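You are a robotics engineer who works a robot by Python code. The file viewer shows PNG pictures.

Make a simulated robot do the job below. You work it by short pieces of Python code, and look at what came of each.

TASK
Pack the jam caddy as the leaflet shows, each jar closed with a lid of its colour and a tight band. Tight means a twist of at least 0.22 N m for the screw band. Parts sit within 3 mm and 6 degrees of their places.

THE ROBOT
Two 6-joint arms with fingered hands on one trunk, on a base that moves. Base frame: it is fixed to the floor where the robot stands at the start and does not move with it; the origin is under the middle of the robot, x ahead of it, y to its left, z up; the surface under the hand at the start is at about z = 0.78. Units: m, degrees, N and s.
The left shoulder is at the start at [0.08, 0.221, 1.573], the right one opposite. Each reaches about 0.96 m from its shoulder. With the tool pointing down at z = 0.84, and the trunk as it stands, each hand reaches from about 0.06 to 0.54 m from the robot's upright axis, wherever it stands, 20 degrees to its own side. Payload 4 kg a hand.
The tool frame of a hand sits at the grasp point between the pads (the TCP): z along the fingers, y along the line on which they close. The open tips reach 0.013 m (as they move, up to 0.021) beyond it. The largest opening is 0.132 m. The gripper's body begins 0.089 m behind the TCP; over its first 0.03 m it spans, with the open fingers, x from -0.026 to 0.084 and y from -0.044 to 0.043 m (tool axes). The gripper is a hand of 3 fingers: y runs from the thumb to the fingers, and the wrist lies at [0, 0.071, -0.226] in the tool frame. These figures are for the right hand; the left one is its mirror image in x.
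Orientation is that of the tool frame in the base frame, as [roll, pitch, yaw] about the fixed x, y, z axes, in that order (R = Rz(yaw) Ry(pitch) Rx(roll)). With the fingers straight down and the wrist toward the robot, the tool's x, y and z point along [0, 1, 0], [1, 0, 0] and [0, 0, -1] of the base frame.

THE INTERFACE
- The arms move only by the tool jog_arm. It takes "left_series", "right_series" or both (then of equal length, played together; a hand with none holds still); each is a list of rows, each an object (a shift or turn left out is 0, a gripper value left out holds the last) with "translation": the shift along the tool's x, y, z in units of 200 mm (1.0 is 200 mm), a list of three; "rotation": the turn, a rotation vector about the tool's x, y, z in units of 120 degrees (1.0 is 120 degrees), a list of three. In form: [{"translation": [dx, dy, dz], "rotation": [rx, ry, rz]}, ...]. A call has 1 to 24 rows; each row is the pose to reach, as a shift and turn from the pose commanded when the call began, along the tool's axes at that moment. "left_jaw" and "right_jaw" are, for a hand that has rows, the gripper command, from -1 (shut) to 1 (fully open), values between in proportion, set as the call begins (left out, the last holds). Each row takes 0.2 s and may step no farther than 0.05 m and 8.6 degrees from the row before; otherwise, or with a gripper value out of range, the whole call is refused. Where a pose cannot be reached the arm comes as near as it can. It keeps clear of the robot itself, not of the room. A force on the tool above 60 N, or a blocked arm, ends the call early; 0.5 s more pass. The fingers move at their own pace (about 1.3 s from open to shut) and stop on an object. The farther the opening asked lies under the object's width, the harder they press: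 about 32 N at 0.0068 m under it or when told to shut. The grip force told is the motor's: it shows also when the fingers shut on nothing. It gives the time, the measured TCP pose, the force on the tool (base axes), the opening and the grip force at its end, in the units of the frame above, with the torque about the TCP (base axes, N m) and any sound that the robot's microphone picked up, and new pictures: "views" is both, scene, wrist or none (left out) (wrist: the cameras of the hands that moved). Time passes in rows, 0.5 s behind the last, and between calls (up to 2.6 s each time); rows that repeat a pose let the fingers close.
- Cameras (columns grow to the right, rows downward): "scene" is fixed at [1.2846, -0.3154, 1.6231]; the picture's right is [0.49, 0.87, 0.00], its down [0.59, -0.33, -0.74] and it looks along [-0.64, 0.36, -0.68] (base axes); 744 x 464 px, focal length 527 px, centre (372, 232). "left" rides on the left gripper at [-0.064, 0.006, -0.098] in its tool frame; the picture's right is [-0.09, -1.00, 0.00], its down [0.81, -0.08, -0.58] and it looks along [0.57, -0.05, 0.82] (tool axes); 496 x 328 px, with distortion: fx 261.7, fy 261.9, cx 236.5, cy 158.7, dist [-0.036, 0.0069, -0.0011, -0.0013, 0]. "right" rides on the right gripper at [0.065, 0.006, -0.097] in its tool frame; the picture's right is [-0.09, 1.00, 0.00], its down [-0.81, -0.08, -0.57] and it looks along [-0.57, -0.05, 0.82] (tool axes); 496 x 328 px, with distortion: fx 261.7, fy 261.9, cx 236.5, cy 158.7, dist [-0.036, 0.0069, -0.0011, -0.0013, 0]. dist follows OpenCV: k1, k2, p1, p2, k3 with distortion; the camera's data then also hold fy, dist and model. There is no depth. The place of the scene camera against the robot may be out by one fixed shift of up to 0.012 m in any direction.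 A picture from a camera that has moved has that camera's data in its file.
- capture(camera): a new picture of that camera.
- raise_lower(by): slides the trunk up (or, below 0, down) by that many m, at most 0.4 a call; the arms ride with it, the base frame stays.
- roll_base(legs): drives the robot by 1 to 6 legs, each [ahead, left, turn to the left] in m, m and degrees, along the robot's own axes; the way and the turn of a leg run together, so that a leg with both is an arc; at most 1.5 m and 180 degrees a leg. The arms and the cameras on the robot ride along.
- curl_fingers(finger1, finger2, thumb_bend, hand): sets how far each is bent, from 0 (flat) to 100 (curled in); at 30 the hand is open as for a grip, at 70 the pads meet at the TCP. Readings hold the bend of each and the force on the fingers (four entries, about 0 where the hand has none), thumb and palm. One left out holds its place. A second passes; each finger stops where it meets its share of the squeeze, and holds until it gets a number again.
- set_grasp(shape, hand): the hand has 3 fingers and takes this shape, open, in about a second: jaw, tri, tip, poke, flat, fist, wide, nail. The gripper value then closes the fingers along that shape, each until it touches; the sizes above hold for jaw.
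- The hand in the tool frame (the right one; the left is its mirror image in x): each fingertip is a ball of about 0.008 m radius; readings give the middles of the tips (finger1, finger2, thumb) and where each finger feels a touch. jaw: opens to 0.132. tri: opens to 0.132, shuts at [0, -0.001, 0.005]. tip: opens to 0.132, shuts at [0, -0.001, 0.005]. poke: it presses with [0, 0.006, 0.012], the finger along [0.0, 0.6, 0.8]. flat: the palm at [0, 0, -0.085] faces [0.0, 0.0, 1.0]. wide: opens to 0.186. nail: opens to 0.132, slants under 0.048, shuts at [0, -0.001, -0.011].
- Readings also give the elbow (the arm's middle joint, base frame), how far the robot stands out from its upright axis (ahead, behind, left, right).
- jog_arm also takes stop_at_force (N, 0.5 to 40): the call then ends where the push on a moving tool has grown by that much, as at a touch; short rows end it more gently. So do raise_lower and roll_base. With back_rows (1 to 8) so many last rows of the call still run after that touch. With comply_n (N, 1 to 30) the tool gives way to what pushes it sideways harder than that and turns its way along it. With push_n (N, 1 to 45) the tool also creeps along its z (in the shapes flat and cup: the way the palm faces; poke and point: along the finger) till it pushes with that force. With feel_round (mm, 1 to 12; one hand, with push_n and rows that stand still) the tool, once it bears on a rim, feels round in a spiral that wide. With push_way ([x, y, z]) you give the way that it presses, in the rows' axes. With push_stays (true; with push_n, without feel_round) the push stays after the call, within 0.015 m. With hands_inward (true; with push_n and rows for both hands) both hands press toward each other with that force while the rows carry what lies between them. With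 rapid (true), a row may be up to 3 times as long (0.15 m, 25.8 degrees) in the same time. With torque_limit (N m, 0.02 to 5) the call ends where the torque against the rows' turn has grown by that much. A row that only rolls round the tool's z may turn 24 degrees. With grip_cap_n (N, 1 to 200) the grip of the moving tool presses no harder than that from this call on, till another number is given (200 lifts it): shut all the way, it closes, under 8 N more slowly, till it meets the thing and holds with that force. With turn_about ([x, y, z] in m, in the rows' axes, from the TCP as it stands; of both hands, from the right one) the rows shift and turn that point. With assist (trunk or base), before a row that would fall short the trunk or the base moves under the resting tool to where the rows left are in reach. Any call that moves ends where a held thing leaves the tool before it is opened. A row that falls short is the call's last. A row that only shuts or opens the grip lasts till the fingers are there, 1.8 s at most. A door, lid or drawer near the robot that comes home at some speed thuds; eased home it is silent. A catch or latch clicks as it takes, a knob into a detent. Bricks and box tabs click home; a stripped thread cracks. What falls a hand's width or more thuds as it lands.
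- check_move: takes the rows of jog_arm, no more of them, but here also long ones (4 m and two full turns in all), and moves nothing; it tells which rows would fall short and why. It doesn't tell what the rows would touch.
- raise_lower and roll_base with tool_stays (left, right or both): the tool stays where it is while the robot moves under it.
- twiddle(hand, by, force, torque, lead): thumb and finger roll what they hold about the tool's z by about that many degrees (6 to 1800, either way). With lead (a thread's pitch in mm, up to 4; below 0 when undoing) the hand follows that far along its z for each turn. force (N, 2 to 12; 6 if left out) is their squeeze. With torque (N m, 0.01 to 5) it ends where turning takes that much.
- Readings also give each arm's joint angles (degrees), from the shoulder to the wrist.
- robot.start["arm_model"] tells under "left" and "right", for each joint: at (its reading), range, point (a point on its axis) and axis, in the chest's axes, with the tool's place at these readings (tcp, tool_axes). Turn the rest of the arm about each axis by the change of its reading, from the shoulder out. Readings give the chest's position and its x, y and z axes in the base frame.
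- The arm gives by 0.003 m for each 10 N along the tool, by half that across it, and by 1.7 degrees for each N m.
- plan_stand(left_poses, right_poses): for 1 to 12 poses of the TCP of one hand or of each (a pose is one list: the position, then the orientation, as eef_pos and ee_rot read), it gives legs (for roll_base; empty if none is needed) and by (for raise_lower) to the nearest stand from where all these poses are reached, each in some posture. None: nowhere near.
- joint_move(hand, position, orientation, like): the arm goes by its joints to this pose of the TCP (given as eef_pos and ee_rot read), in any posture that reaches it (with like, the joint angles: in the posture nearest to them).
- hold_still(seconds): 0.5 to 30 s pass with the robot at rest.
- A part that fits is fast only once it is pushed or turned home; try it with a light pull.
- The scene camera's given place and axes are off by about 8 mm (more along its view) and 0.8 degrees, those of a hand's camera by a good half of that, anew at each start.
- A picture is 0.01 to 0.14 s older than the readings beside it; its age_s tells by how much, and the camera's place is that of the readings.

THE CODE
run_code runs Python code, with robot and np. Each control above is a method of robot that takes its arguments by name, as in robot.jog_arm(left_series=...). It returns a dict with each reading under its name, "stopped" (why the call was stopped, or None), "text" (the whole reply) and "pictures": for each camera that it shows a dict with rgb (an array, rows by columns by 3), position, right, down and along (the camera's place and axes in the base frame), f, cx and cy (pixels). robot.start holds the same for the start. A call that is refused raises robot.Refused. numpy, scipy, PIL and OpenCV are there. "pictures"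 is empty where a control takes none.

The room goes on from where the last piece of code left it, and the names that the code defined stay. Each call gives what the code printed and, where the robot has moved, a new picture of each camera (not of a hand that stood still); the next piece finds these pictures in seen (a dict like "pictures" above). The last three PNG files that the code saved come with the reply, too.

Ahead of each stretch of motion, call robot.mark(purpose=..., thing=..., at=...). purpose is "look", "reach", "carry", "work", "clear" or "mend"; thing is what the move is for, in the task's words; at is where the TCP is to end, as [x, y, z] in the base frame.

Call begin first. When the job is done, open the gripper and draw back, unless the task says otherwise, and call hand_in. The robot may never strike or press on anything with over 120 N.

Request:
begin()

```text
The code runs in /workdir/runs/start0.
time_s: 0.0
left_eef_pos: [0.3101, 0.7185, 1.0389]
left_ee_rot: [180.0, 0.1, 90.0]
left_force: [-0.4, 0.6, -0.2]
left_ft_torque: [-0.01, 0.01, 0.0]
left_width: 0.1319
left_gripper_force: 0.0
left_shape: jaw
left_bend: [30.0, 30.0, 30.0]
left_finger forces: [0.0, 0.1, 0.0, 0.1, 0.0, 0.0]
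left_fingertips: [[-0.012, 0.0741, 0.0049], [0.0115, 0.0735, 0.0044], [0.0003, -0.0747, 0.0044]]
left_joint angles: [58.9, 32.6, 0.0, 62.1, -36.7, -113.1, -68.1]
left_elbow: [0.1997, 0.42, 1.2785]
right_eef_pos: [0.5664, 0.0429, 0.9973]
right_ee_rot: [-179.9, 0.1, 90.0]
right_force: [0.2, 0.6, -0.2]
right_ft_torque: [0.03, 0.03, 0.0]
right_width: 0.1321
right_gripper_force: 0.1
right_shape: jaw
right_bend: [30.0, 30.0, 30.0]
right_finger forces: [0.0, 0.0, 0.0, 0.0, 0.1, 0.0]
right_fingertips: [[0.012, 0.074, 0.0051], [-0.013, 0.0746, 0.0051], [-0.0003, -0.0749, 0.0037]]
right_joint angles: [-25.3, 42.7, 0.0, 37.0, 17.7, -115.7, 27.8]
right_elbow: [0.3346, -0.1002, 1.3224]
trunk travel left (down, up): [-0.825, 0.015]
robot x, y, heading: [-0.004, -0.0008, -0.0]
stands out: [0.702, 0.29, 0.77, 0.313]
chest position: [0.0044, 0.0035, 1.572]
chest axes: [[1.0, 0.0, -0.0027], [0.0, 1.0, -0.0021], [0.0027, 0.0021, 1.0]]
at 0 s; pictures: scene, right, left
```

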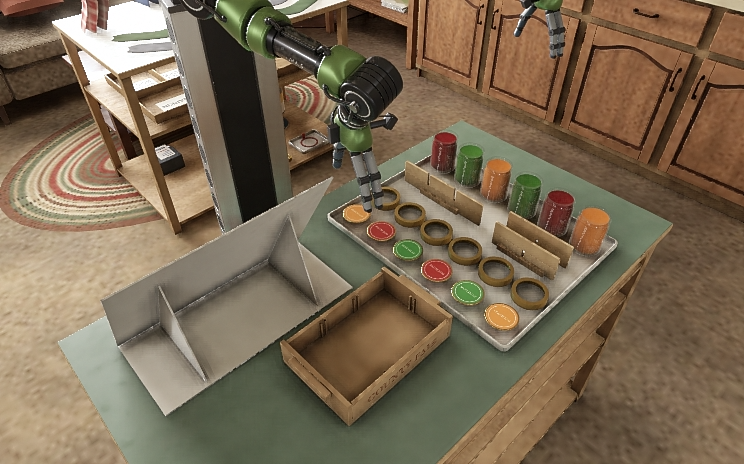

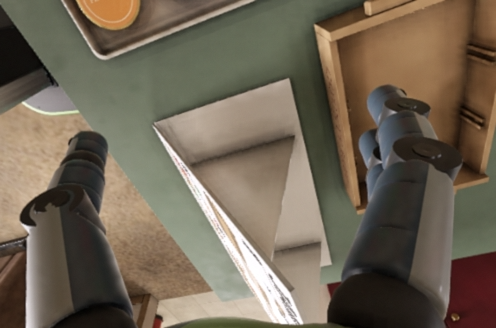

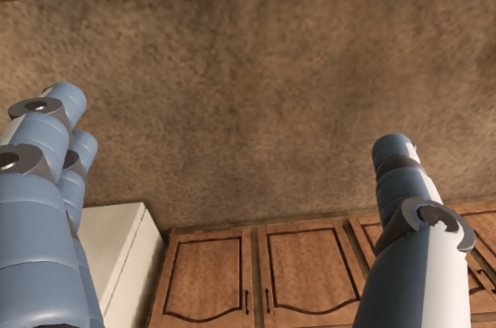

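```python
from PIL import Image
import cv2, json
s=robot.start
print(s.keys())
for k,v in s['pictures'].items():
    print(k,{a:(b if a!='rgb' else b.shape) for a,b in v.items()})
print(json.dumps(s['arm_model'],default=lambda o:o.tolist()))
sc=s['pictures']['scene']
def crop(p,x0,y0,x1,y1,k,name):
    im=Image.fromarray(p['rgb'][y0:y1,x0:x1]).resize(((x1-x0)*k,(y1-y0)*k),Image.LANCZOS); im.save(name)
crop(sc,310,110,640,360,4,'a.png')
crop(sc,260,250,470,440,5,'b.png')
crop(sc,80,160,370,430,4,'c.png')
```

```text
dict_keys(['stopped', 'text', 'time_s', 'left_eef_pos', 'left_ee_rot', 'left_force', 'left_ft_torque', 'left_width', 'left_gripper_force', 'left_shape', 'left_bend', 'left_finger forces', 'left_fingertips', 'left_joint angles', 'left_elbow', 'right_eef_pos', 'right_ee_rot', 'right_force', 'right_ft_torque', 'right_width', 'right_gripper_force', 'right_shape', 'right_bend', 'right_finger forces', 'right_fingertips', 'right_joint angles', 'right_elbow', 'trunk travel left (down, up)', 'robot x, y, heading', 'stands out', 'chest position', 'chest axes', 'pictures', 'arm_model'])
scene {'position': array([ 1.2846, -0.3154,  1.6231]), 'right': array([0.4879, 0.8729, 0.    ]), 'down': array([ 0.5901, -0.3298, -0.7369]), 'along': array([-0.6432,  0.3595, -0.676 ]), 'f': 527.2, 'cx': 372.0, 'cy': 232.0, 'age_s': 0.025, 'rgb': (464, 744, 3)}
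right {'position': array([0.5723, 0.1088, 1.0947]), 'right': array([ 9.958e-01, -9.110e-02, -4.000e-04]), 'down': array([-0.0741, -0.8134,  0.5769]), 'along': array([-0.0529, -0.5746, -0.8168]), 'f': 261.7, 'cx': 236.5, 'cy': 158.7, 'fy': 261.9, 'dist': array([-0.036 ,  0.0069, -0.0011, -0.0013,  0.    ]), 'model': 'radial', 'age_s': 0.04, 'rgb': (328, 496, 3)}
left {'position': array([0.316 , 0.6545, 1.1363]), 'right': array([-9.956e-01, -9.400e-02,  5.000e-04]), 'down': array([-0.0766,  0.8151,  0.5743]), 'along': array([-0.0543,  0.5717, -0.8187]), 'f': 261.7, 'cx': 236.5, 'cy': 158.7, 'fy': 261.9, 'dist': array([-0.036 ,  0.0069, -0.0011, -0.0013,  0.    ]), 'model': 'radial', 'age_s': 0.013, 'rgb': (328, 496, 3)}
{"left": {"at": [58.9, 32.57, 0.0, 62.12, -36.67, -113.11, -68.08], "range": [[-107.0, 107.0], [-66.0, 124.0], [0.0, 0.0], [2.0, 147.0], [-164.0, 164.0], [-115.0, 115.0], [-172.0, 172.0]], "point": [[0.0755, 0.2173, 0.1044], [0.0758, 0.2176, 0.0008], [0.1073, 0.2696, -0.0938], [0.1974, 0.4184, -0.294], [0.2554, 0.5145, -0.3226], [0.3751, 0.713, -0.3028], [0.3303, 0.7131, -0.3566]], "axis": [[-0.0027, -0.0021, 1.0], [0.8563, -0.5165, 0.0012], [0.0, 0.0, 0.0], [0.8563, -0.5165, 0.0012], [-0.5146, -0.8532, -0.0849], [0.7136, -0.3712, -0.5941], [0.6392, -0.0021, 0.769]], "slides": [false, false, false, false, false, false, false], "tcp": [0.3054, 0.7136, -0.5287], "tool_axes": [[-0.0004, 1.0, 0.0031], [1.0, 0.0004, 0.0047], [0.0047, 0.0031, -1.0]]}, "right": {"at": [-25.26, 42.74, 0.0, 37.0, 17.73, -115.73, 27.77], "range": [[-107.0, 107.0], [-66.0, 124.0], [0.0, 0.0], [2.0, 147.0], [-164.0, 164.0], [-115.0, 115.0], [-172.0, 172.0]], "point": [[0.0755, -0.2243, 0.1035], [0.0758, -0.2241, -0.0001], [0.1451, -0.1914, -0.0825], [0.3319, -0.1031, -0.2488], [0.4233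, -0.0599, -0.3053], [0.6304, 0.0378, -0.346], [0.5856, 0.038, -0.3998]], "axis": [[0.0027, 0.0021, -1.0], [0.4267, -0.9044, -0.0007], [0.0, 0.0, 0.0], [0.4267, -0.9044, -0.0007], [0.8904, 0.4203, -0.1748], [0.3582, -0.8839, -0.3006], [-0.6395, 0.0023, -0.7687]], "slides": [false, false, false, false, false, false, false], "tcp": [0.5606, 0.0385, -0.5719], "tool_axes": [[-0.0001, 1.0, 0.003], [1.0, 0.0001, 0.0042], [0.0042, 0.003, -1.0]]}}
at 0 s; pictures: a.png, b.png, c.png
```

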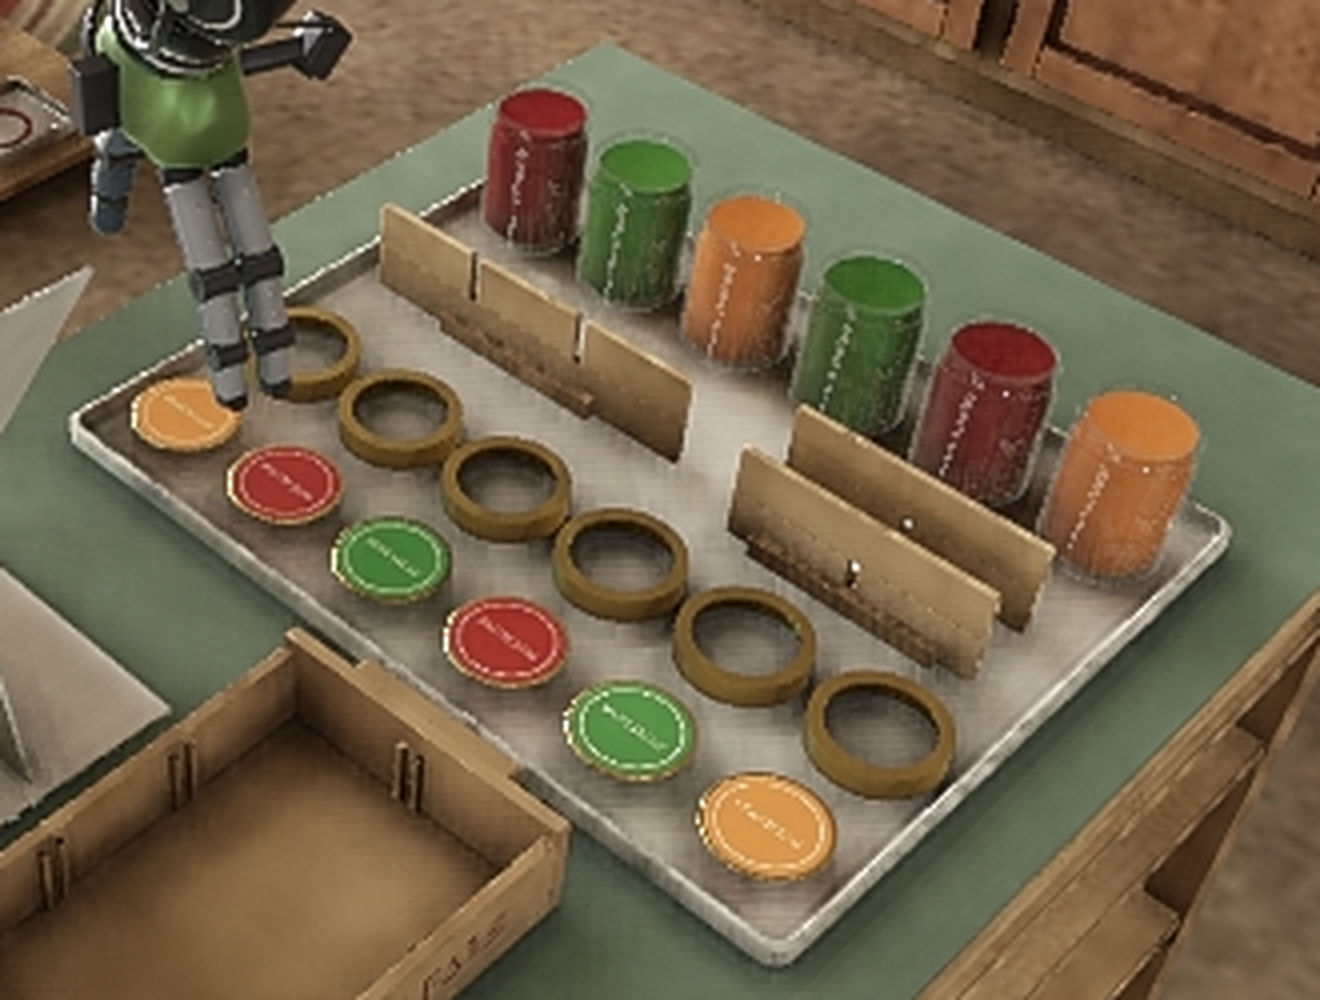

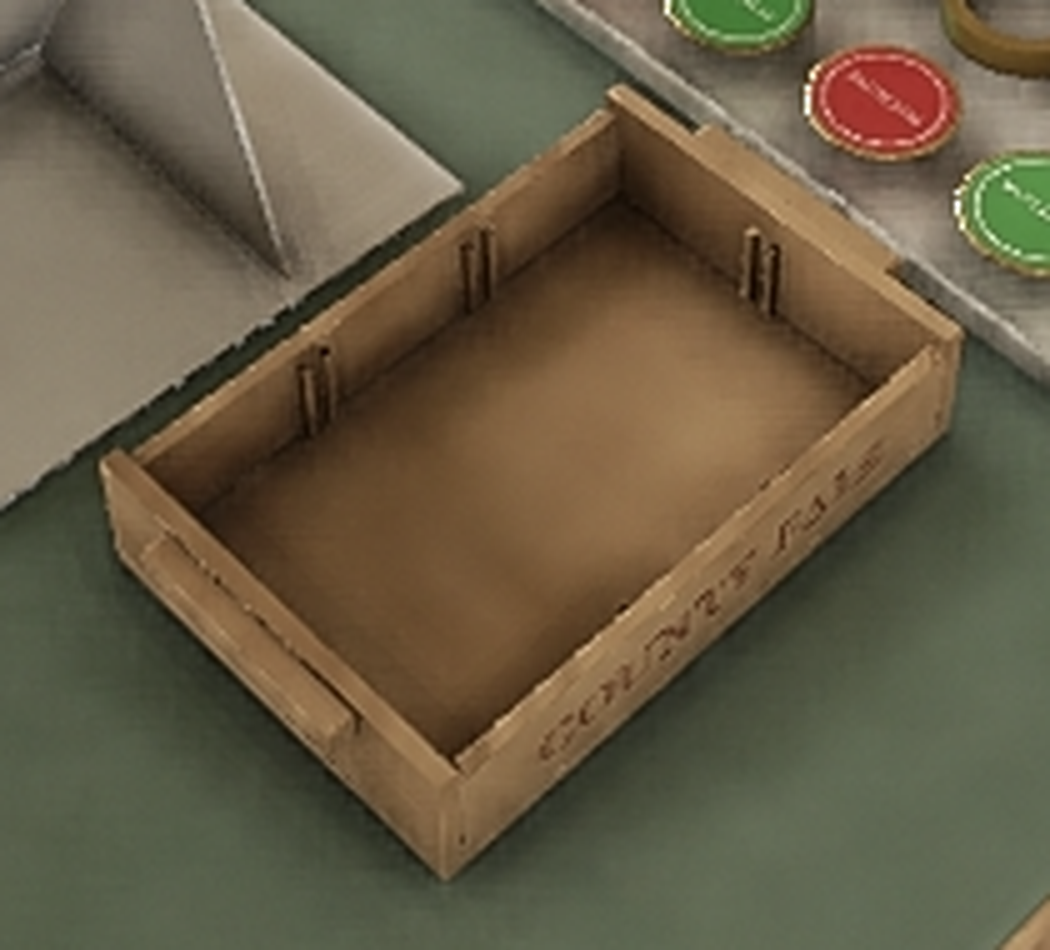

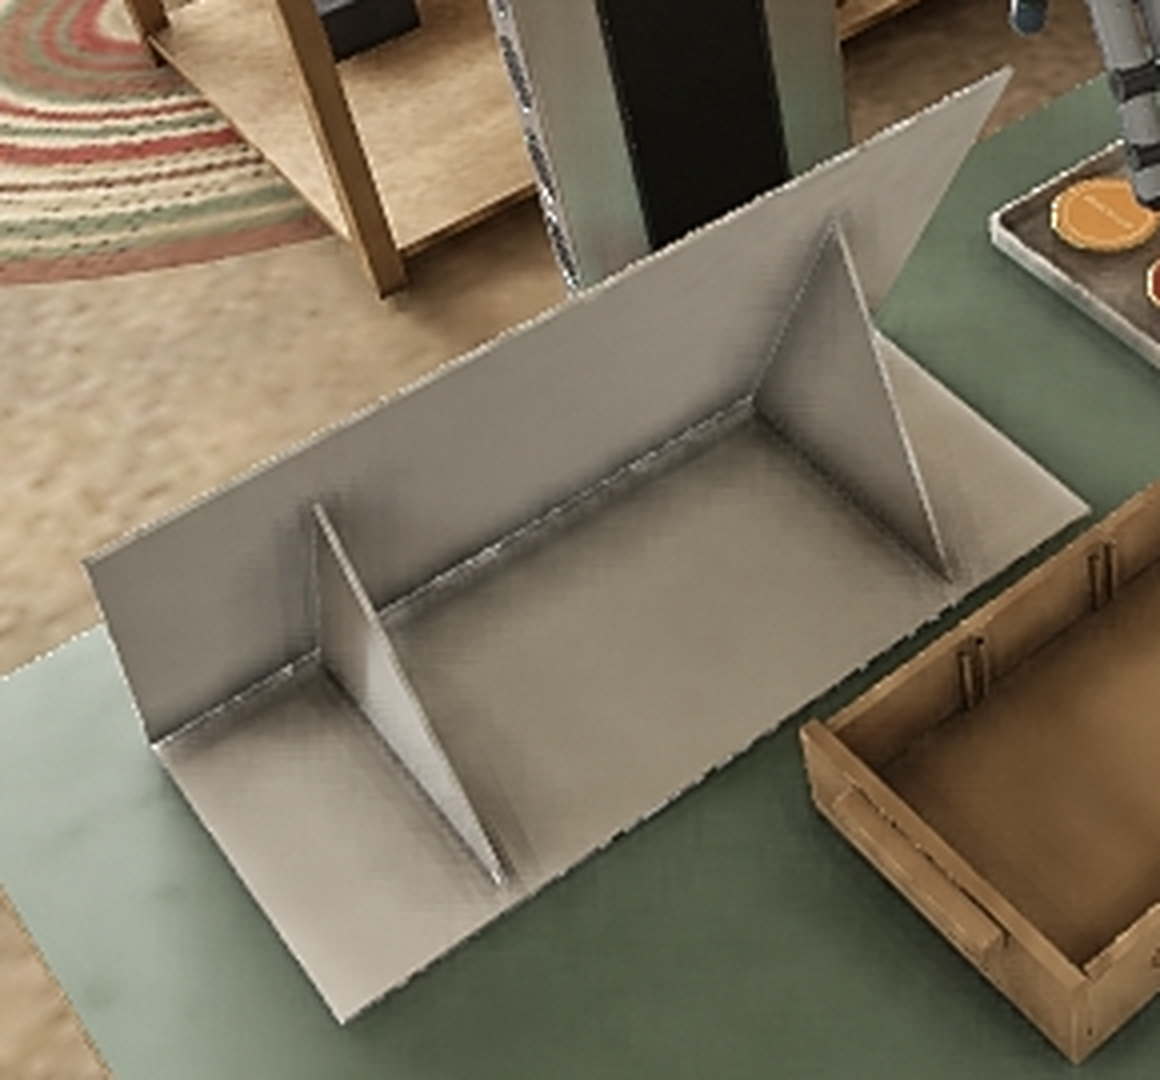

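```python
from scipy.spatial.transform import Rotation as Rot
np.set_printoptions(precision=4,suppress=True,linewidth=160)
def ray(p,u,v):
    if 'dist' in p:
        K=np.array([[p['f'],0,p['cx']],[0,p.get('fy',p['f']),p['cy']],[0,0,1]])
        x,y=cv2.undistortPoints(np.array([[[u,v]]],float),K,np.array(p['dist'],float))[0,0]
    else:
        x=(u-p['cx'])/p['f']; y=(v-p['cy'])/p['f']
    d=np.array(p['along'])+x*np.array(p['right'])+y*np.array(p['down'])
    return np.array(p['position']),d/np.linalg.norm(d)
def onz(p,u,v,z):
    o,d=ray(p,u,v); return o+d*(z-o[2])/d[2]
def proj(p,P):
    P=np.atleast_2d(np.array(P,float))-np.array(p['position'])
    c=np.stack([P@np.array(p['right']),P@np.array(p['down']),P@np.array(p['along'])],1)
    x=c[:,0]/c[:,2]; y=c[:,1]/c[:,2]
    if 'dist' in p:
        k1,k2,p1,p2,k3=p['dist']; r2=x*x+y*y; g=1+k1*r2+k2*r2*r2+k3*r2**3
        x,y=x*g+2*p1*x*y+p2*(r2+2*x*x), y*g+p1*(r2+2*y*y)+2*p2*x*y
    return np.stack([p['cx']+p['f']*x,p['cy']+p.get('fy',p['f'])*y],1)
def A(x,y): return (310+(x+.5)/4-.5,110+(y+.5)/4-.5)
def B(x,y): return (260+(x+.5)/5-.5,250+(y+.5)/5-.5)
def C(x,y): return (80+(x+.5)/4-.5,160+(y+.5)/4-.5)
print('table',[onz(sc,*q,0.78) for q in [(461,121),(672,224),(59,342)]])
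print('tray',[onz(sc,*A(*q),0.79) for q in [(70,420),(775,960),(1235,530)]])
print('lids');[print(onz(sc,*A(*q),0.79)) for q in [(187,413),(285,484),(391,558),(506,641),(630,730),(767,825)]]
print('bands');[print(onz(sc,*A(*q),0.80)) for q in [(303,345),(400,408),(506,478),(621,553),(744,635),(880,725)]]
print('jar tops');[print(onz(sc,*A(*q),0.88)) for q in [(543,110),(646,162),(756,220),(873,283),(1004,350),(1143,423)]]
print('caddy base',[onz(sc,*B(*q),0.78) for q in [(120,555),(447,880),(950,430)]])
for z in (.83,.84,.85):print('caddy top',[onz(sc,*B(*q),z) for q in [(102,460),(447,790),(963,330),(615,88)]])
print('stand base',[onz(sc,*C(*q),0.78) for q in [(153,745),(343,1022),(1090,512),(875,330)]])
for z in (.9,.95,1.0):print('stand top',[onz(sc,*C(*q),z) for q in [(85,563),(1013,68)]])
print(proj(sc,np.array(s['right_eef_pos'])+np.array([[0.074,0.012,-0.005],[0.074,-0.012,-0.005],[-0.075,0,-0.004]])), A(278,385),A(232,397),A(110,218))
```

```text
table [array([0.1757, 0.6175, 0.78  ]), array([0.8096, 0.7768, 0.78  ]), array([ 0.4618, -0.5466,  0.78  ])]
tray [array([0.3844, 0.0631, 0.79  ]), array([0.898 , 0.1837, 0.79  ]), array([0.7971, 0.6033, 0.79  ])]
lids
[0.4133 0.128  0.79  ]
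[0.4979 0.1481 0.79  ]
[0.5808 0.1695 0.79  ]
[0.6658 0.1897 0.79  ]
[0.7498 0.2101 0.79  ]
[0.8334 0.232  0.79  ]
bands
[0.4013 0.2165 0.8   ]
[0.4823 0.237  0.8   ]
[0.5655 0.2572 0.8   ]
[0.6486 0.278  0.8   ]
[0.7319 0.2977 0.8   ]
[0.8163 0.3181 0.8   ]
jar tops
[0.3526 0.4235 0.88  ]
[0.4336 0.4453 0.88  ]
[0.5165 0.4653 0.88  ]
[0.5995 0.4844 0.88  ]
[0.6832 0.5063 0.88  ]
[0.7665 0.5267 0.88  ]
caddy base [array([ 0.7121, -0.1847,  0.78  ]), array([ 0.8858, -0.137 ,  0.78  ]), array([0.8168, 0.1193, 0.78  ])]
caddy top [array([ 0.7053, -0.1828,  0.83  ]), array([ 0.8818, -0.1333,  0.83  ]), array([0.809 , 0.1247, 0.83  ]), array([0.635 , 0.0729, 0.83  ])]
caddy top [array([ 0.7126, -0.1845,  0.84  ]), array([ 0.8869, -0.1356,  0.84  ]), array([0.815 , 0.1192, 0.84  ]), array([0.6432, 0.068 , 0.84  ])]
caddy top [array([ 0.7199, -0.1862,  0.85  ]), array([ 0.892 , -0.1379,  0.85  ]), array([0.821 , 0.1136, 0.85  ]), array([0.6514, 0.0631, 0.85  ])]
stand base [array([ 0.5266, -0.4492,  0.78  ]), array([ 0.7152, -0.4033,  0.78  ]), array([0.6142, 0.011 , 0.78  ]), array([ 0.4295, -0.0329,  0.78  ])]
stand top [array([ 0.5184, -0.4393,  0.9   ]), array([0.389 , 0.0825, 0.9   ])]
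stand top [array([ 0.5714, -0.4307,  0.95  ]), array([0.4509, 0.055 , 0.95  ])]
stand top [array([ 0.6243, -0.4221,  1.    ]), array([0.5129, 0.0274, 1.    ])]
[[376.8339 211.7375]
 [365.4351 215.8794]
 [335.2394 171.5255]] (379.125, 205.875) (367.625, 208.875) (337.125, 164.125)
at 0 s; pictures: none, as the robot has not moved
```

```python
rc=s['pictures']['right']
crop(rc,0,0,496,328,3,'a.png')
crop(sc,300,60,440,230,6,'b.png')
for z in (1.0,1.03,1.05,1.07):
    a,b=[onz(sc,*C(*q),z) for q in [(85,563),(1013,68)]];print(z,a,b,np.linalg.norm(a-b),proj(rc,[a,b]))
print(onz(rc,153,123,0.78),onz(rc,289,78,0.78),onz(rc,331,264,0.78))
print(s['text'])
```

```text
1.0 [ 0.6243 -0.4221  1.    ] [0.5129 0.0274 1.    ] 0.4632036065538759 [[302.971  407.5211]
 [130.619  191.2937]]
1.03 [ 0.6561 -0.417   1.03  ] [0.55   0.0109 1.03  ] 0.4409020366668332 [[330.2957 434.0582]
 [205.2122 262.3077]]
1.05 [ 0.6773 -0.4136  1.05  ] [ 0.5748 -0.0001  1.05  ] 0.42603432340880476 [[350.9651 454.1974]
 [268.6938 321.6797]]
1.07 [ 0.6985 -0.4102  1.07  ] [ 0.5996 -0.0111  1.07  ] 0.41116661015077627 [[374.0786 476.8729]
 [346.092  393.1421]]
[ 0.4453 -0.0438  0.78  ] [0.6263 0.0009 0.78  ] [ 0.7244 -0.3991  0.78  ]
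time_s: 0.0
left_eef_pos: [0.3101, 0.7185, 1.0389]
left_ee_rot: [180.0, 0.1, 90.0]
left_force: [-0.4, 0.6, -0.2]
left_ft_torque: [-0.01, 0.01, 0.0]
left_width: 0.1319
left_gripper_force: 0.0
left_shape: jaw
left_bend: [30.0, 30.0, 30.0]
left_finger forces: [0.0, 0.1, 0.0, 0.1, 0.0, 0.0]
left_fingertips: [[-0.012, 0.0741, 0.0049], [0.0115, 0.0735, 0.0044], [0.0003, -0.0747, 0.0044]]
left_joint angles: [58.9, 32.6, 0.0, 62.1, -36.7, -113.1, -68.1]
left_elbow: [0.1997, 0.42, 1.2785]
right_eef_pos: [0.5664, 0.0429, 0.9973]
right_ee_rot: [-179.9, 0.1, 90.0]
right_force: [0.2, 0.6, -0.2]
right_ft_torque: [0.03, 0.03, 0.0]
right_width: 0.1321
right_gripper_force: 0.1
right_shape: jaw
right_bend: [30.0, 30.0, 30.0]
right_finger forces: [0.0, 0.0, 0.0, 0.0, 0.1, 0.0]
right_fingertips: [[0.012, 0.074, 0.0051], [-0.013, 0.0746, 0.0051], [-0.0003, -0.0749, 0.0037]]
right_joint angles: [-25.3, 42.7, 0.0, 37.0, 17.7, -115.7, 27.8]
right_elbow: [0.3346, -0.1002, 1.3224]
trunk travel left (down, up): [-0.825, 0.015]
robot x, y, heading: [-0.004, -0.0008, -0.0]
stands out: [0.702, 0.29, 0.77, 0.313]
chest position: [0.0044, 0.0035, 1.572]
chest axes: [[1.0, 0.0, -0.0027], [0.0, 1.0, -0.0021], [0.0027, 0.0021, 1.0]]
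at 0 s; pictures: a.png, b.png
```

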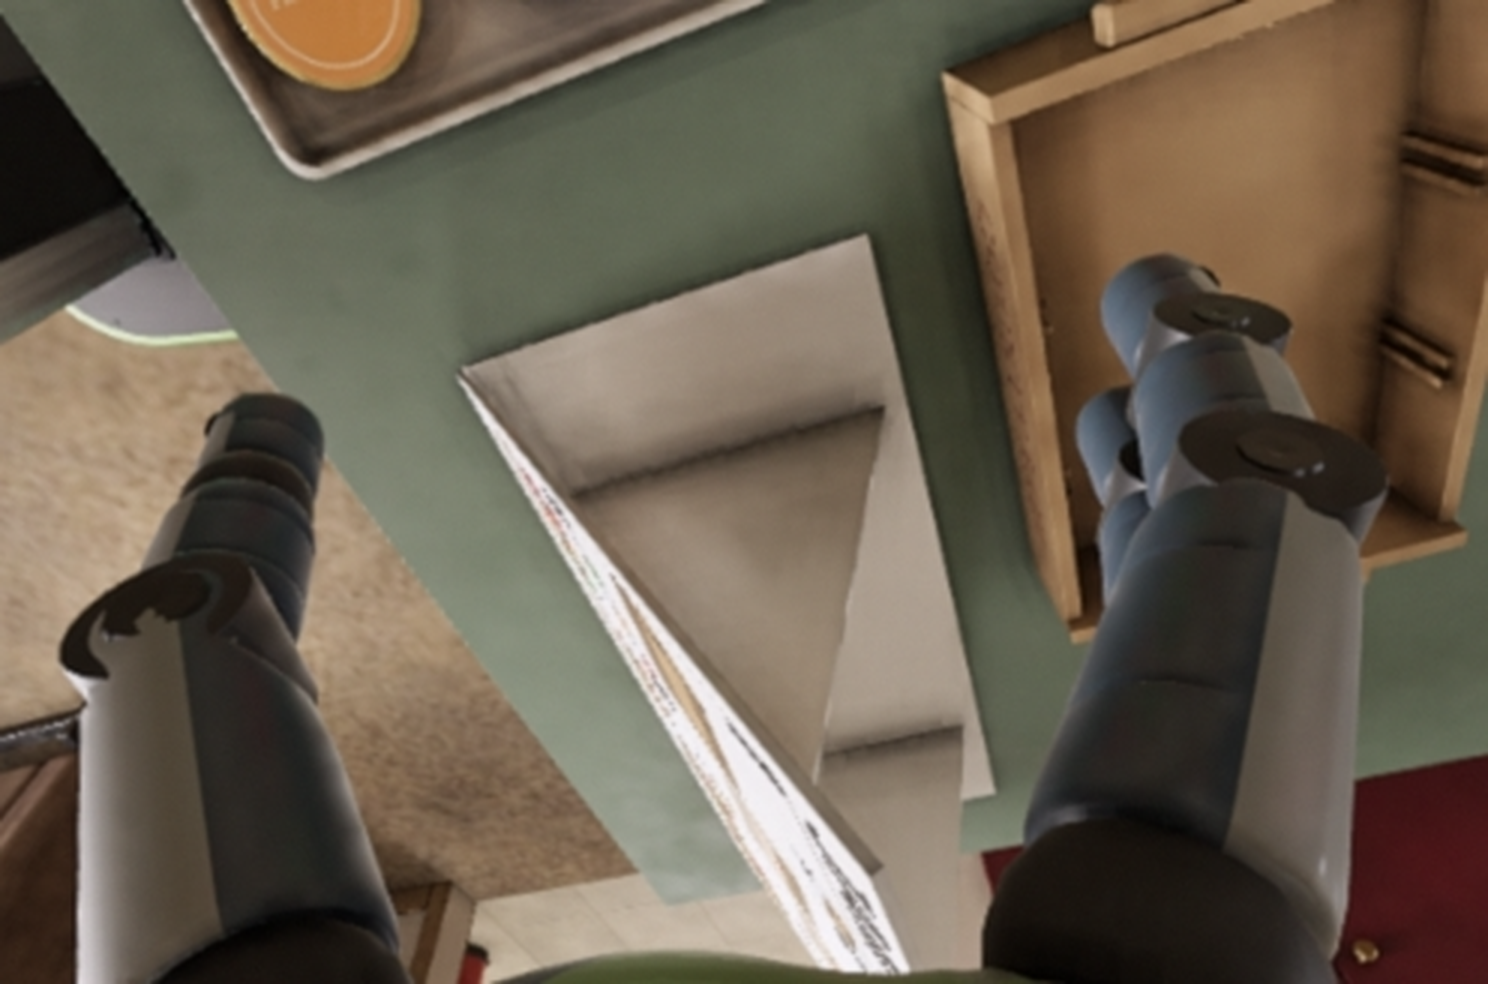

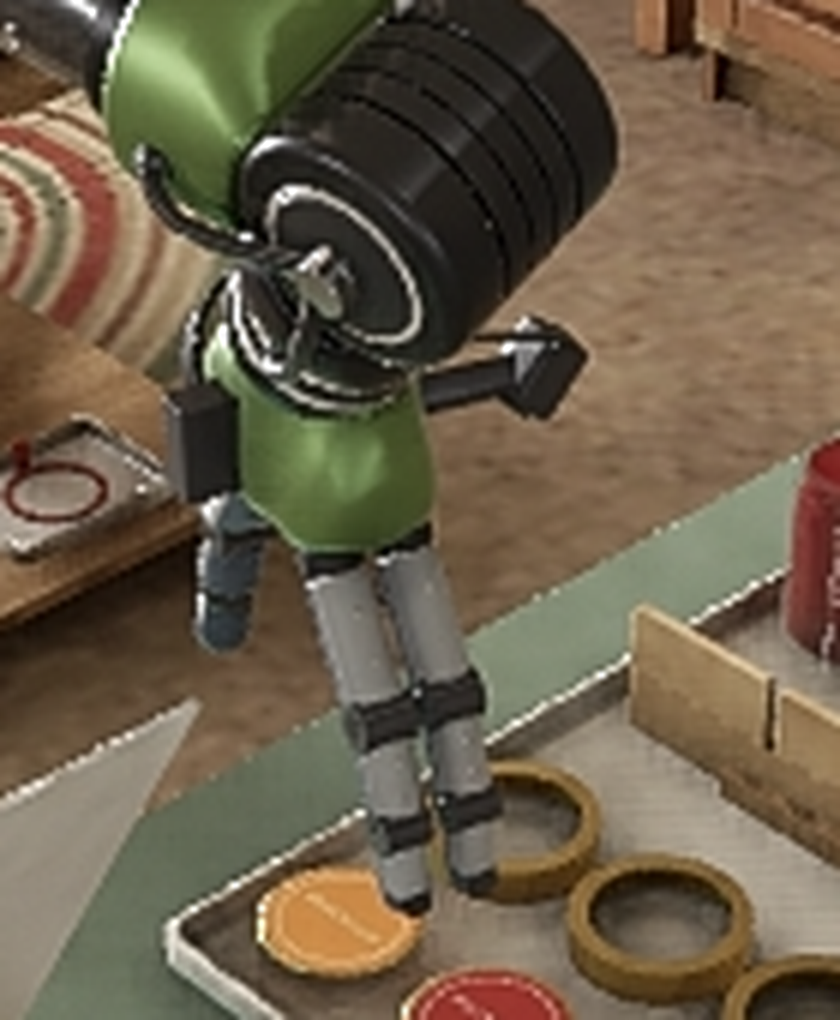

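```python
from scipy.optimize import least_squares
from scipy.spatial.transform import Slerp
AM=s['arm_model']
def Rm(rpy): return Rot.from_euler('xyz',rpy,degrees=True).as_matrix()
def rpy(R): return Rot.from_matrix(R).as_euler('xyz',degrees=True)
def rv(ax,deg): 
    ax=np.array(ax,float); return Rot.from_rotvec(ax/np.linalg.norm(ax)*np.radians(deg)).as_matrix()
def _rod(a,t):
    K=np.array([[0,-a[2],a[1]],[a[2],0,-a[0]],[-a[1],a[0],0]]); return np.eye(3)+np.sin(t)*K+(1-np.cos(t))*K@K
_M={h:dict(at=np.array(AM[h]['at']),pt=np.array(AM[h]['point']),ax=np.array([np.array(a)/max(np.linalg.norm(a),1e-9) for a in AM[h]['axis']]),tcp=np.array(AM[h]['tcp']),R=Rot.from_matrix(np.array(AM[h]['tool_axes']).T).as_matrix(),rng=np.array(AM[h]['range'])) for h in AM}
def fk(h,q,full=False):
    m=_M[h]; R=np.eye(3); t=np.zeros(3); pts=[];axs=[]
    for i in range(7):
        pts.append(R@m['pt'][i]+t); axs.append(R@m['ax'][i])
        if i==2: continue
        Ri=_rod(m['ax'][i],np.radians(q[i]-m['at'][i])); ti=m['pt'][i]-Ri@m['pt'][i]
        t=R@ti+t; R=R@Ri
    if full: return R@m['tcp']+t,R@m['R'],np.array(pts),np.array(axs)
    return R@m['tcp']+t,R@m['R']
IDX=[0,1,3,4,5,6]
def ik(h,p,R,q0,chest):
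    cp,cR=chest; pl=cR.T@(np.array(p)-cp); Rl=cR.T@R
    q=np.array(q0,float).copy(); m=_M[h]
    for it in range(60):
        a,b,pts,axs=fk(h,q,True)
        e=np.r_[pl-a,0.2*Rot.from_matrix(Rl@b.T).as_rotvec()]
        if np.linalg.norm(e)<2e-5: break
        J=np.stack([np.r_[np.cross(axs[i],a-pts[i]),0.2*axs[i]] for i in IDX],1)
        d=np.linalg.solve(J.T@J+1e-5*np.eye(6),J.T@e); mx=np.abs(d).max()
        if mx>0.35: d*=0.35/mx
        q[IDX]+=np.degrees(d); q=np.clip(q,m['rng'][:,0],m['rng'][:,1])
    return q,np.linalg.norm(e)
ST=dict(s)
def upd(r):
    global ST
    ST.update({k:v for k,v in r.items() if k!='pictures'}); return r
def chest(): return np.array(ST['chest position']),np.array(ST['chest axes']).T
def pose(h): return np.array(ST[h+'_eef_pos']),Rm(ST[h+'_ee_rot'])
TH=np.radians(13.9); U=np.array([np.cos(TH),np.sin(TH),0]); V=np.array([-np.sin(TH),np.cos(TH),0]); Z=np.array([0,0,1.])
TB=np.stack([U,V,Z],1)
def W(u,v,z): return TB@np.array([u,v,z])
def T(p): return np.array(p)@TB
def down(ydeg):
    "tool z down, tool y at angle ydeg from table u"
    y=np.cos(np.radians(ydeg))*U+np.sin(np.radians(ydeg))*V; z=-Z; return np.stack([np.cross(y,z),y,z],1)
for h in ('left','right'):
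    p,R,pts,axs=fk(h,_M[h]['at'],True); print(h,np.linalg.norm(pts[3]-pts[1]),np.linalg.norm(pts[5]-pts[3]),(pts[5]-p)@R,axs[6]@R)
# base outline on floor
print([onz(rc,x/3,y/3,z) for x,y in [(68,305),(150,343),(235,335)] for z in (0.1,0.3)])
# room
print('cabinet foot',[T(onz(sc,*q,0)) for q in [(415,70),(500,100),(650,168),(740,215)]])
print('table legs',[T(onz(sc,*q,0)) for q in [(580,398),(177,233)]])
print('table',[T(onz(sc,*q,0.78)) for q in [(461,121),(672,224),(59,342)]])
Rv=rv(V,-26)@down(90)
print(Rv.T@TB)
q=np.array(ST['right_joint angles'])
p0,R0=pose('right')
sl=Slerp([0,1],Rot.from_matrix([R0,Rv]))
wp=[p0,W(0.42,-0.07,1.03),W(0.33,-0.16,1.03),W(0.35,-0.35,0.99)]
for i,(p,f) in enumerate(zip(wp,[0,0.15,0.6,1])):
    q,e=ik('right',p,sl(f).as_matrix(),q,chest()); print(T(p),q,e)
```

```text
left 0.3768477676728363 0.3441567811332503 [ 0.0001  0.0708 -0.2256] [ 0.      0.6428 -0.766 ]
right 0.37693487501158607 0.34409722463280634 [-0.      0.0707 -0.2256] [ 0.0001 -0.6428  0.7661]
[array([-0.34  , -0.2268,  0.1   ]), array([-0.1566, -0.1593,  0.3   ]), array([-0.2539, -0.2924,  0.1   ]), array([-0.0877, -0.2118,  0.3   ]), array([-0.1272, -0.2924,  0.1   ]), array([ 0.0134, -0.2118,  0.3   ])]
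cabinet foot [array([-1.1176,  1.9305,  0.    ]), array([-0.4657,  2.0153,  0.    ]), array([0.5137, 1.9991, 0.    ]), array([0.9797, 1.9435, 0.    ])]
table legs [array([0.9692, 0.5402, 0.    ]), array([-0.7212, -0.0575,  0.    ])]
table [array([0.3188, 0.5572, 0.78  ]), array([0.9725, 0.5595, 0.78  ]), array([ 0.317 , -0.6416,  0.78  ])]
[[-0.8988  0.     -0.4384]
 [ 0.      1.      0.    ]
 [ 0.4384 -0.     -0.8988]]
[ 0.5601 -0.0944  0.9973] [ -25.3405   44.5655    0.       33.33     17.5056 -114.1647   27.3325] 3.461361606144954e-06
[ 0.42 -0.07  1.03] [ -34.6278   17.1748    0.       88.6514   14.4684 -115.       28.9208] 0.13943983945377852
[ 0.33 -0.16  1.03] [ -42.2678   -7.5671    0.      115.0867  -32.0753 -115.      -30.3318] 0.09300404002541002
[ 0.35 -0.35  0.99] [ -2.4475 -23.1785   0.     116.2338 -38.3567 -65.2107 -84.1104] 1.3417280899883505e-07
at 0 s; pictures: none, as the robot has not moved
```

```python
from scipy.interpolate import CubicSpline, PchipInterpolator
def hand_spheres(h,half=0.075):
    sx=1 if h=='right' else -1
    S=[]
    for f in np.linspace(0,1,6):
        z=0.005-0.095*f; yy=half*(1-f**2)+0.04*f**2; r=0.009+0.005*f
        S+= [(0.012,yy,z,r),(-0.012,yy,z,r),(0,-yy,z,r)]
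    S+=[(0,0.015,-0.115,0.035),(0,-0.015,-0.115,0.035),(0,0.01,-0.155,0.048),(0.067*sx,0.006,-0.1,0.022),(0.045*sx,0.006,-0.12,0.015),(0,0.04,-0.19,0.055),(0,0.071,-0.226,0.078)]
    return np.array(S)
def body(h,q,ch,half=0.075):
    p,R,pts,axs=fk(h,q,True); cp,cR=ch
    S=hand_spheres(h,half); c=S[:,:3]@R.T+p; r=list(S[:,3]); c=list(c)
    for f in np.linspace(0,0.8,7): c.append(pts[3]+(pts[5]-pts[3])*f); r.append(0.06)
    for f in np.linspace(0,0.85,5): c.append(pts[1]+(pts[3]-pts[1])*f); r.append(0.065)
    return np.array(c)@cR.T+cp,np.array(r)
def d_stand(P):
    t=T(P); a=np.array([0.42,0.78]); b=np.array([0.565,1.043]); x=t[:,[0,2]]
    f=np.clip((x-a)@(b-a)/((b-a)@(b-a)),0,1); d2=np.linalg.norm(x-(a+f[:,None]*(b-a)),axis=1)
    dv=np.maximum(0,np.maximum(t[:,1]+0.143,-0.57-t[:,1])); return np.hypot(d2,dv)
def fkw(h,q,ch=None):
    cp,cR=ch or chest(); p,R=fk(h,q); return cR@p+cp,cR@R
print(T([0.4453,-0.0438,0.78]),T([0.6263,0.0009,0.78]),T([0.7244,-0.3991,0.78]),T(onz(rc,293,289,1.042)))
q0=np.array(ST['right_joint angles'])
qg,e=ik('right',W(0.345,-0.35,0.985),Rv,[-2,-23,0,116,-38,-65,-84],chest());print(qg,e)
for f in np.linspace(0,1,11):
    q=q0+(qg-q0)*f; p,R=fkw('right',q); c,r=body('right',q,chest())
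    print(round(f,1),T(p),T(R[:,2]),T(R[:,1]),(d_stand(c)-r).min().round(3), np.hypot(c[:-5,0],c[:-5,1]).min().round(3))
```

```text
[ 0.4217 -0.1495  0.78  ] [ 0.6082 -0.1496  0.78  ] [ 0.6073 -0.5614  0.78  ] [ 0.5699 -0.1326  1.042 ]
[ -2.1958 -23.8918   0.     115.8739 -38.5681 -64.2138 -83.5899] 5.6147612974010237e-08
0.0 [ 0.5564 -0.0956  0.9981] [ 0.0015 -0.0004 -1.    ] [ 0.9708 -0.2399  0.0016] 0.04 0.35
0.1 [ 0.565  -0.123   0.9668] [ 0.1496  0.0392 -0.988 ] [ 0.9807 -0.1335  0.1431] 0.007 0.335
0.2 [ 0.5666 -0.1513  0.944 ] [ 0.2786  0.074  -0.9576] [ 0.9603 -0.0067  0.2789] -0.013 0.318
0.3 [ 0.5607 -0.1793  0.9288] [ 0.383   0.1056 -0.9177] [0.9081 0.1391 0.395 ] -0.011 0.3
0.4 [ 0.5471 -0.2065  0.9205] [ 0.4598  0.1336 -0.8779] [0.8256 0.2996 0.4781] -0.006 0.282
0.5 [ 0.5261 -0.2325  0.9181] [ 0.5091  0.1558 -0.8465] [0.7171 0.4671 0.5172] -0.011 0.264
0.6 [ 0.4985 -0.2572  0.9211] [ 0.5326  0.1678 -0.8296] [0.5886 0.6309 0.5055] -0.007 0.249
0.7 [ 0.4654 -0.2809  0.9289] [ 0.5336  0.1638 -0.8297] [0.4468 0.7784 0.4409] -0.0 0.237
0.8 [ 0.428  -0.3041  0.9418] [ 0.5159  0.1376 -0.8455] [0.2981 0.8965 0.3278] 0.044 0.23
0.9 [ 0.3874 -0.327   0.9602] [ 0.4831  0.084  -0.8715] [0.148  0.9732 0.1758] 0.093 0.227
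1.0 [ 0.345 -0.35   0.985] [ 0.4384  0.     -0.8988] [0. 1. 0.] 0.145 0.224
at 0 s; pictures: none, as the robot has not moved
```

```python
def plan_q(h,q0,q1,obst,margin=0.04,n=16,ch=None,half=0.075,nb=3,extra=None):
    ch=ch or chest(); t=np.linspace(0,1,n); m=_M[h]
    Bs=np.stack([np.sin(np.pi*(k+1)*t) for k in range(nb)],1)
    def path(x,t=t):
        Bs=np.stack([np.sin(np.pi*(k+1)*t) for k in range(nb)],1)
        Q=q0+np.outer(t,q1-q0); Q[:,IDX]+=Bs@x.reshape(nb,6); return Q
    def res(x):
        Q=path(x); out=[]; P=[];Rs=[]
        for q in Q:
            p,R=fkw(h,q,ch); P.append(p);Rs.append(R); c,r=body(h,q,ch,half)
            out.append(15*np.maximum(0,margin-(obst(c)-r)))
            out.append(0.1*np.maximum(0,np.maximum(q-m['rng'][:,1]+2,m['rng'][:,0]+2-q))[IDX])
            if extra: out.append(extra(p,R))
        P=np.array(P); out.append(2*np.diff(P,axis=0).ravel()); out.append(0.3*np.diff(np.array(Rs),axis=0).ravel()); out.append(0.002*np.diff(Q,axis=0).ravel())
        return np.concatenate(out)
    r=least_squares(res,np.zeros(nb*6),x_scale=10,max_nfev=40)
    return path(r.x,np.linspace(0,1,81))
def ease(n): 
    t=np.arange(1,n+1)/n; a=min(0.45,2.0/n); vm=1/(1-a)
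    return np.where(t<a,vm*t*t/(2*a),np.where(t>1-a,1-vm*(1-t)**2/(2*a),vm*(t-a/2)))
def resample(P,Rs,ds=0.04,da=7.5,n=None):
    P=np.array(P); Rr=Rot.from_matrix(np.array(Rs))
    d=np.maximum(np.linalg.norm(np.diff(P,axis=0),axis=1)/ds,np.degrees((Rr[:-1].inv()*Rr[1:]).magnitude())/da)+1e-9
    c=np.r_[0,np.cumsum(d)]
    if n is None:
        n=max(1,int(np.ceil(c[-1])))
        while n>1 and np.diff(np.r_[0,ease(n)]).max()*c[-1]>1.0: n+=1
        if n==1 and c[-1]>0.4: n=2
    u=np.clip(ease(n)*c[-1],0,c[-1]) if n>1 else np.array([c[-1]])
    return np.stack([np.interp(u,c,P[:,k]) for k in range(3)],1),Slerp(c,Rr)(u).as_matrix()
def to_rows(p0,R0,P,Rs):
    return [dict(translation=list(map(float,R0.T@(p-p0)/0.2)),rotation=list(map(float,np.degrees(Rot.from_matrix(R0.T@R).as_rotvec())/120))) for p,R in zip(P,Rs)]
def show(r,h=None):
    for a in ([h] if h else ['left','right']):
        R=Rm(r[a+'_ee_rot'])
        print(a,'T',T(r[a+'_eef_pos']),'z',T(R[:,2]).round(3),'yaw',round(np.degrees(np.arctan2(T(R[:,1])[1],T(R[:,1])[0])),1),'F',r[a+'_force'],'M',r[a+'_ft_torque'],'w',r[a+'_width'],'g',r[a+'_gripper_force'],'q',r[a+'_joint angles'])
    print('t',r['time_s'],'stopped:',r['stopped'],[ (k,r[k]) for k in r if 'sound' in k])
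Q=plan_q('right',q0,qg,d_stand,margin=0.045)
PR=[fkw('right',q) for q in Q]
for q,(p,R) in list(zip(Q,PR))[::8]:
    c,r=body('right',q,chest()); print(T(p),T(R[:,2]),T(R[:,1]),(d_stand(c)-r).min().round(3),q.round(0))
P,Rs=resample([a for a,b in PR],[b for a,b in PR]); print(len(P))
p0,R0=pose('right'); print(p0-PR[0][0])
rows=to_rows(p0,R0,P,Rs)
print(robot.check_move(right_series=rows)['text'])
```

```text
[ 0.5564 -0.0956  0.9981] [ 0.0015 -0.0004 -1.    ] [ 0.9708 -0.2399  0.0016] 0.04 [ -25.   43.    0.   37.   18. -116.   28.]
[ 0.5575 -0.0817  0.9768] [ 0.1572 -0.0381 -0.9868] [ 0.9864 -0.0431  0.1588] 0.047 [ -29.   37.    0.   46.    8. -112.   20.]
[ 0.5475 -0.0753  0.9659] [ 0.2786 -0.0412 -0.9595] [0.9481 0.1713 0.2679] 0.052 [ -33.   30.    0.   56.   -0. -111.   11.]
[ 0.5213 -0.0834  0.964 ] [ 0.3479 -0.0259 -0.9372] [0.8731 0.373  0.3138] 0.044 [ -35.   21.    0.   69.   -9. -111.    1.]
[ 0.4832 -0.1077  0.9687] [ 0.3765 -0.0094 -0.9264] [0.7802 0.5424 0.3116] 0.055 [ -35.   12.    0.   82.  -16. -113.  -11.]
[ 0.4452 -0.1426  0.976 ] [ 0.3899  0.0044 -0.9208] [0.6738 0.6803 0.2886] 0.043 [ -34.    3.    0.   94.  -23. -112.  -24.]
[ 0.4177 -0.182   0.9813] [ 0.4054  0.0163 -0.914 ] [0.5471 0.7967 0.2569] 0.055 [ -31.   -4.    0.  102.  -29. -108.  -36.]
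[ 0.4015 -0.2234  0.9825] [ 0.4227  0.0259 -0.9059] [0.3992 0.8921 0.2117] 0.076 [-26. -10.   0. 107. -34. -99. -49.]
[ 0.3885 -0.266   0.9813] [ 0.4339  0.0311 -0.9004] [0.2464 0.9572 0.1518] 0.094 [-20. -15.   0. 110. -37. -88. -60.]
[ 0.3706 -0.3089  0.9812] [ 0.4379  0.0259 -0.8987] [0.111  0.9904 0.0826] 0.116 [-11. -19.   0. 113. -39. -76. -72.]
[ 0.345 -0.35   0.985] [ 0.4384  0.     -0.8988] [0. 1. 0.] 0.145 [ -2. -24.   0. 116. -39. -64. -84.]
17
[ 0.0033  0.002  -0.0008]
every row is in reach
right fingertips at the last pose, as now bent (base frame): [[0.391, -0.189, 0.976], [0.412, -0.183, 0.986], [0.437, -0.331, 0.982]]
at 0 s; pictures: scene
```

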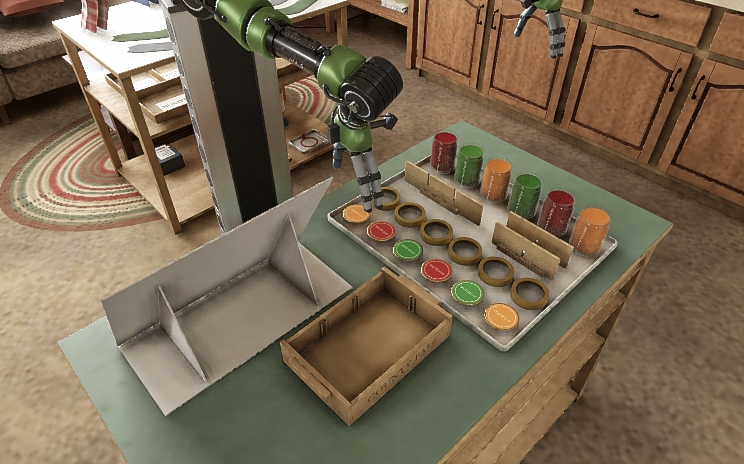

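```python
LOG=[]
sc0=sc
robot.mark(purpose="look",thing="leaflet",at=list(map(float,P[-1])))
r=upd(robot.jog_arm(right_series=rows,views="both")); show(r,'right'); LOG.append(r)
pl=r['pictures']['right']
Image.fromarray(pl['rgb'][::-1,::-1]).resize((1488,984),Image.LANCZOS).save('a.png')
```

```text
right T [ 0.3435 -0.3513  0.9841] z [ 0.44   0.001 -0.898] yaw 89.9 F [-0.4, -0.2, -0.8] M [0.0, -0.01, -0.01] w 0.1321 g 0.0 q [-1.1, -24.3, 0.0, 115.9, -38.0, -63.2, -84.2]
t 4.7 stopped: None []
at 5 s; pictures: scene, right, a.png
```

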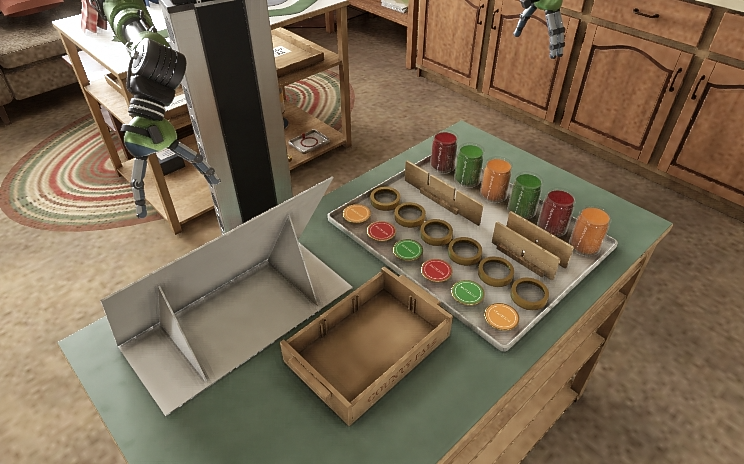

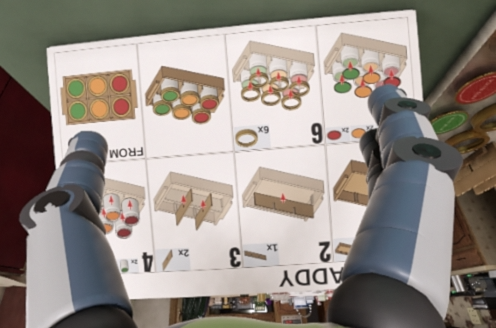

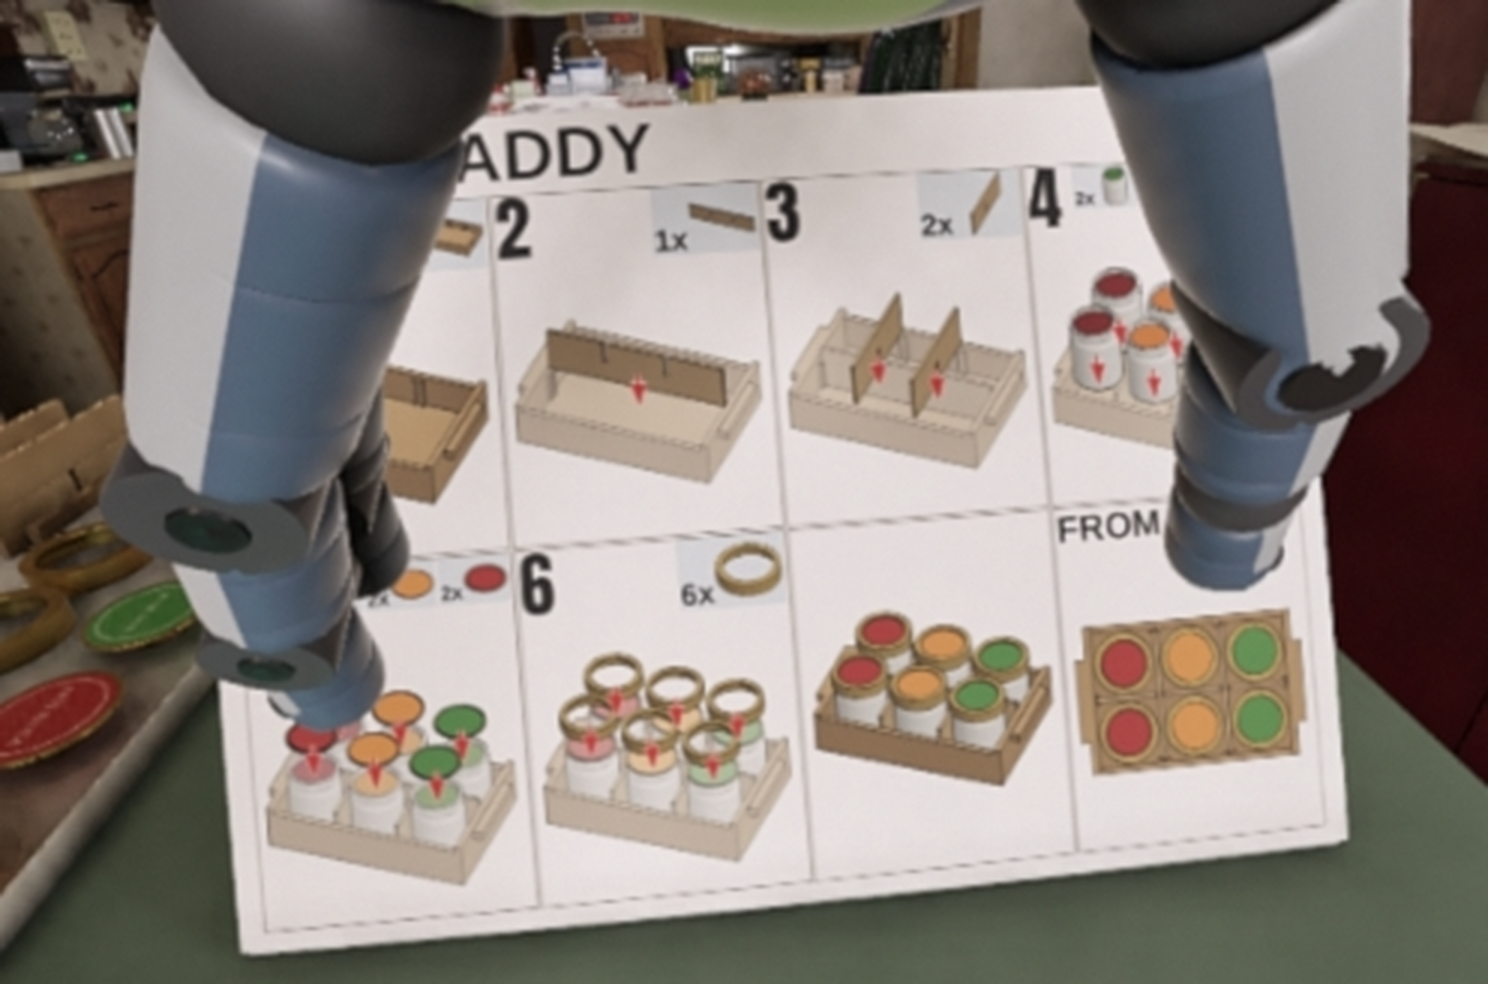

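```python
def avg(cam,n=4):
    ps=[robot.capture(camera=cam)['pictures'][cam] for i in range(n)]
    p=dict(ps[-1]); p['rgb']=np.clip(np.mean([q['rgb'] for q in ps],0)+.5,0,255).astype(np.uint8); return p
pl=avg('right',4); sc1=avg('scene',6)
im=Image.fromarray(pl['rgb'][::-1,::-1])
im.crop((0,100,140,300)).resize((840,1200),Image.LANCZOS).save('a.png')
im.crop((165,40,450,300)).resize((1425,1300),Image.LANCZOS).save('b.png')
crop(sc1,420,180,630,360,7,'c.png')
print('red thing',[T(onz(rc,*q,0)) for q in [(330,283),(496,252),(400,270)]])
for q in [(10,150),(40,120),(5,100),(5,262),(30,280)]:
    o,d=ray(pl,*q); print(q,T(o),T(d))
print([T(onz(sc,*q,0)) for q in [(744,464),(520,464),(744,230),(0,464)]])
```

```text
red thing [array([ 0.6318, -2.1358,  0.    ]), array([ 1.826 , -2.1546,  0.    ]), array([ 1.1587, -2.1404,  0.    ])]
(10, 150) [ 0.2426 -0.3465  1.0441] [ 0.5868 -0.6977 -0.411 ]
(40, 120) [ 0.2426 -0.3465  1.0441] [ 0.5824 -0.6333 -0.5096]
(5, 100) [ 0.2426 -0.3465  1.0441] [ 0.5031 -0.6851 -0.5268]
(5, 262) [ 0.2426 -0.3465  1.0441] [ 0.7029 -0.7017 -0.1169]
(30, 280) [ 0.2426 -0.3465  1.0441] [ 0.7536 -0.6533 -0.0729]
[array([1.433 , 0.7084, 0.    ]), array([0.9619, 0.205 , 0.    ]), array([1.032 , 1.8455, 0.    ]), array([-0.1317, -0.9636,  0.    ])]
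at 5 s; pictures: a.png, b.png, c.png
```

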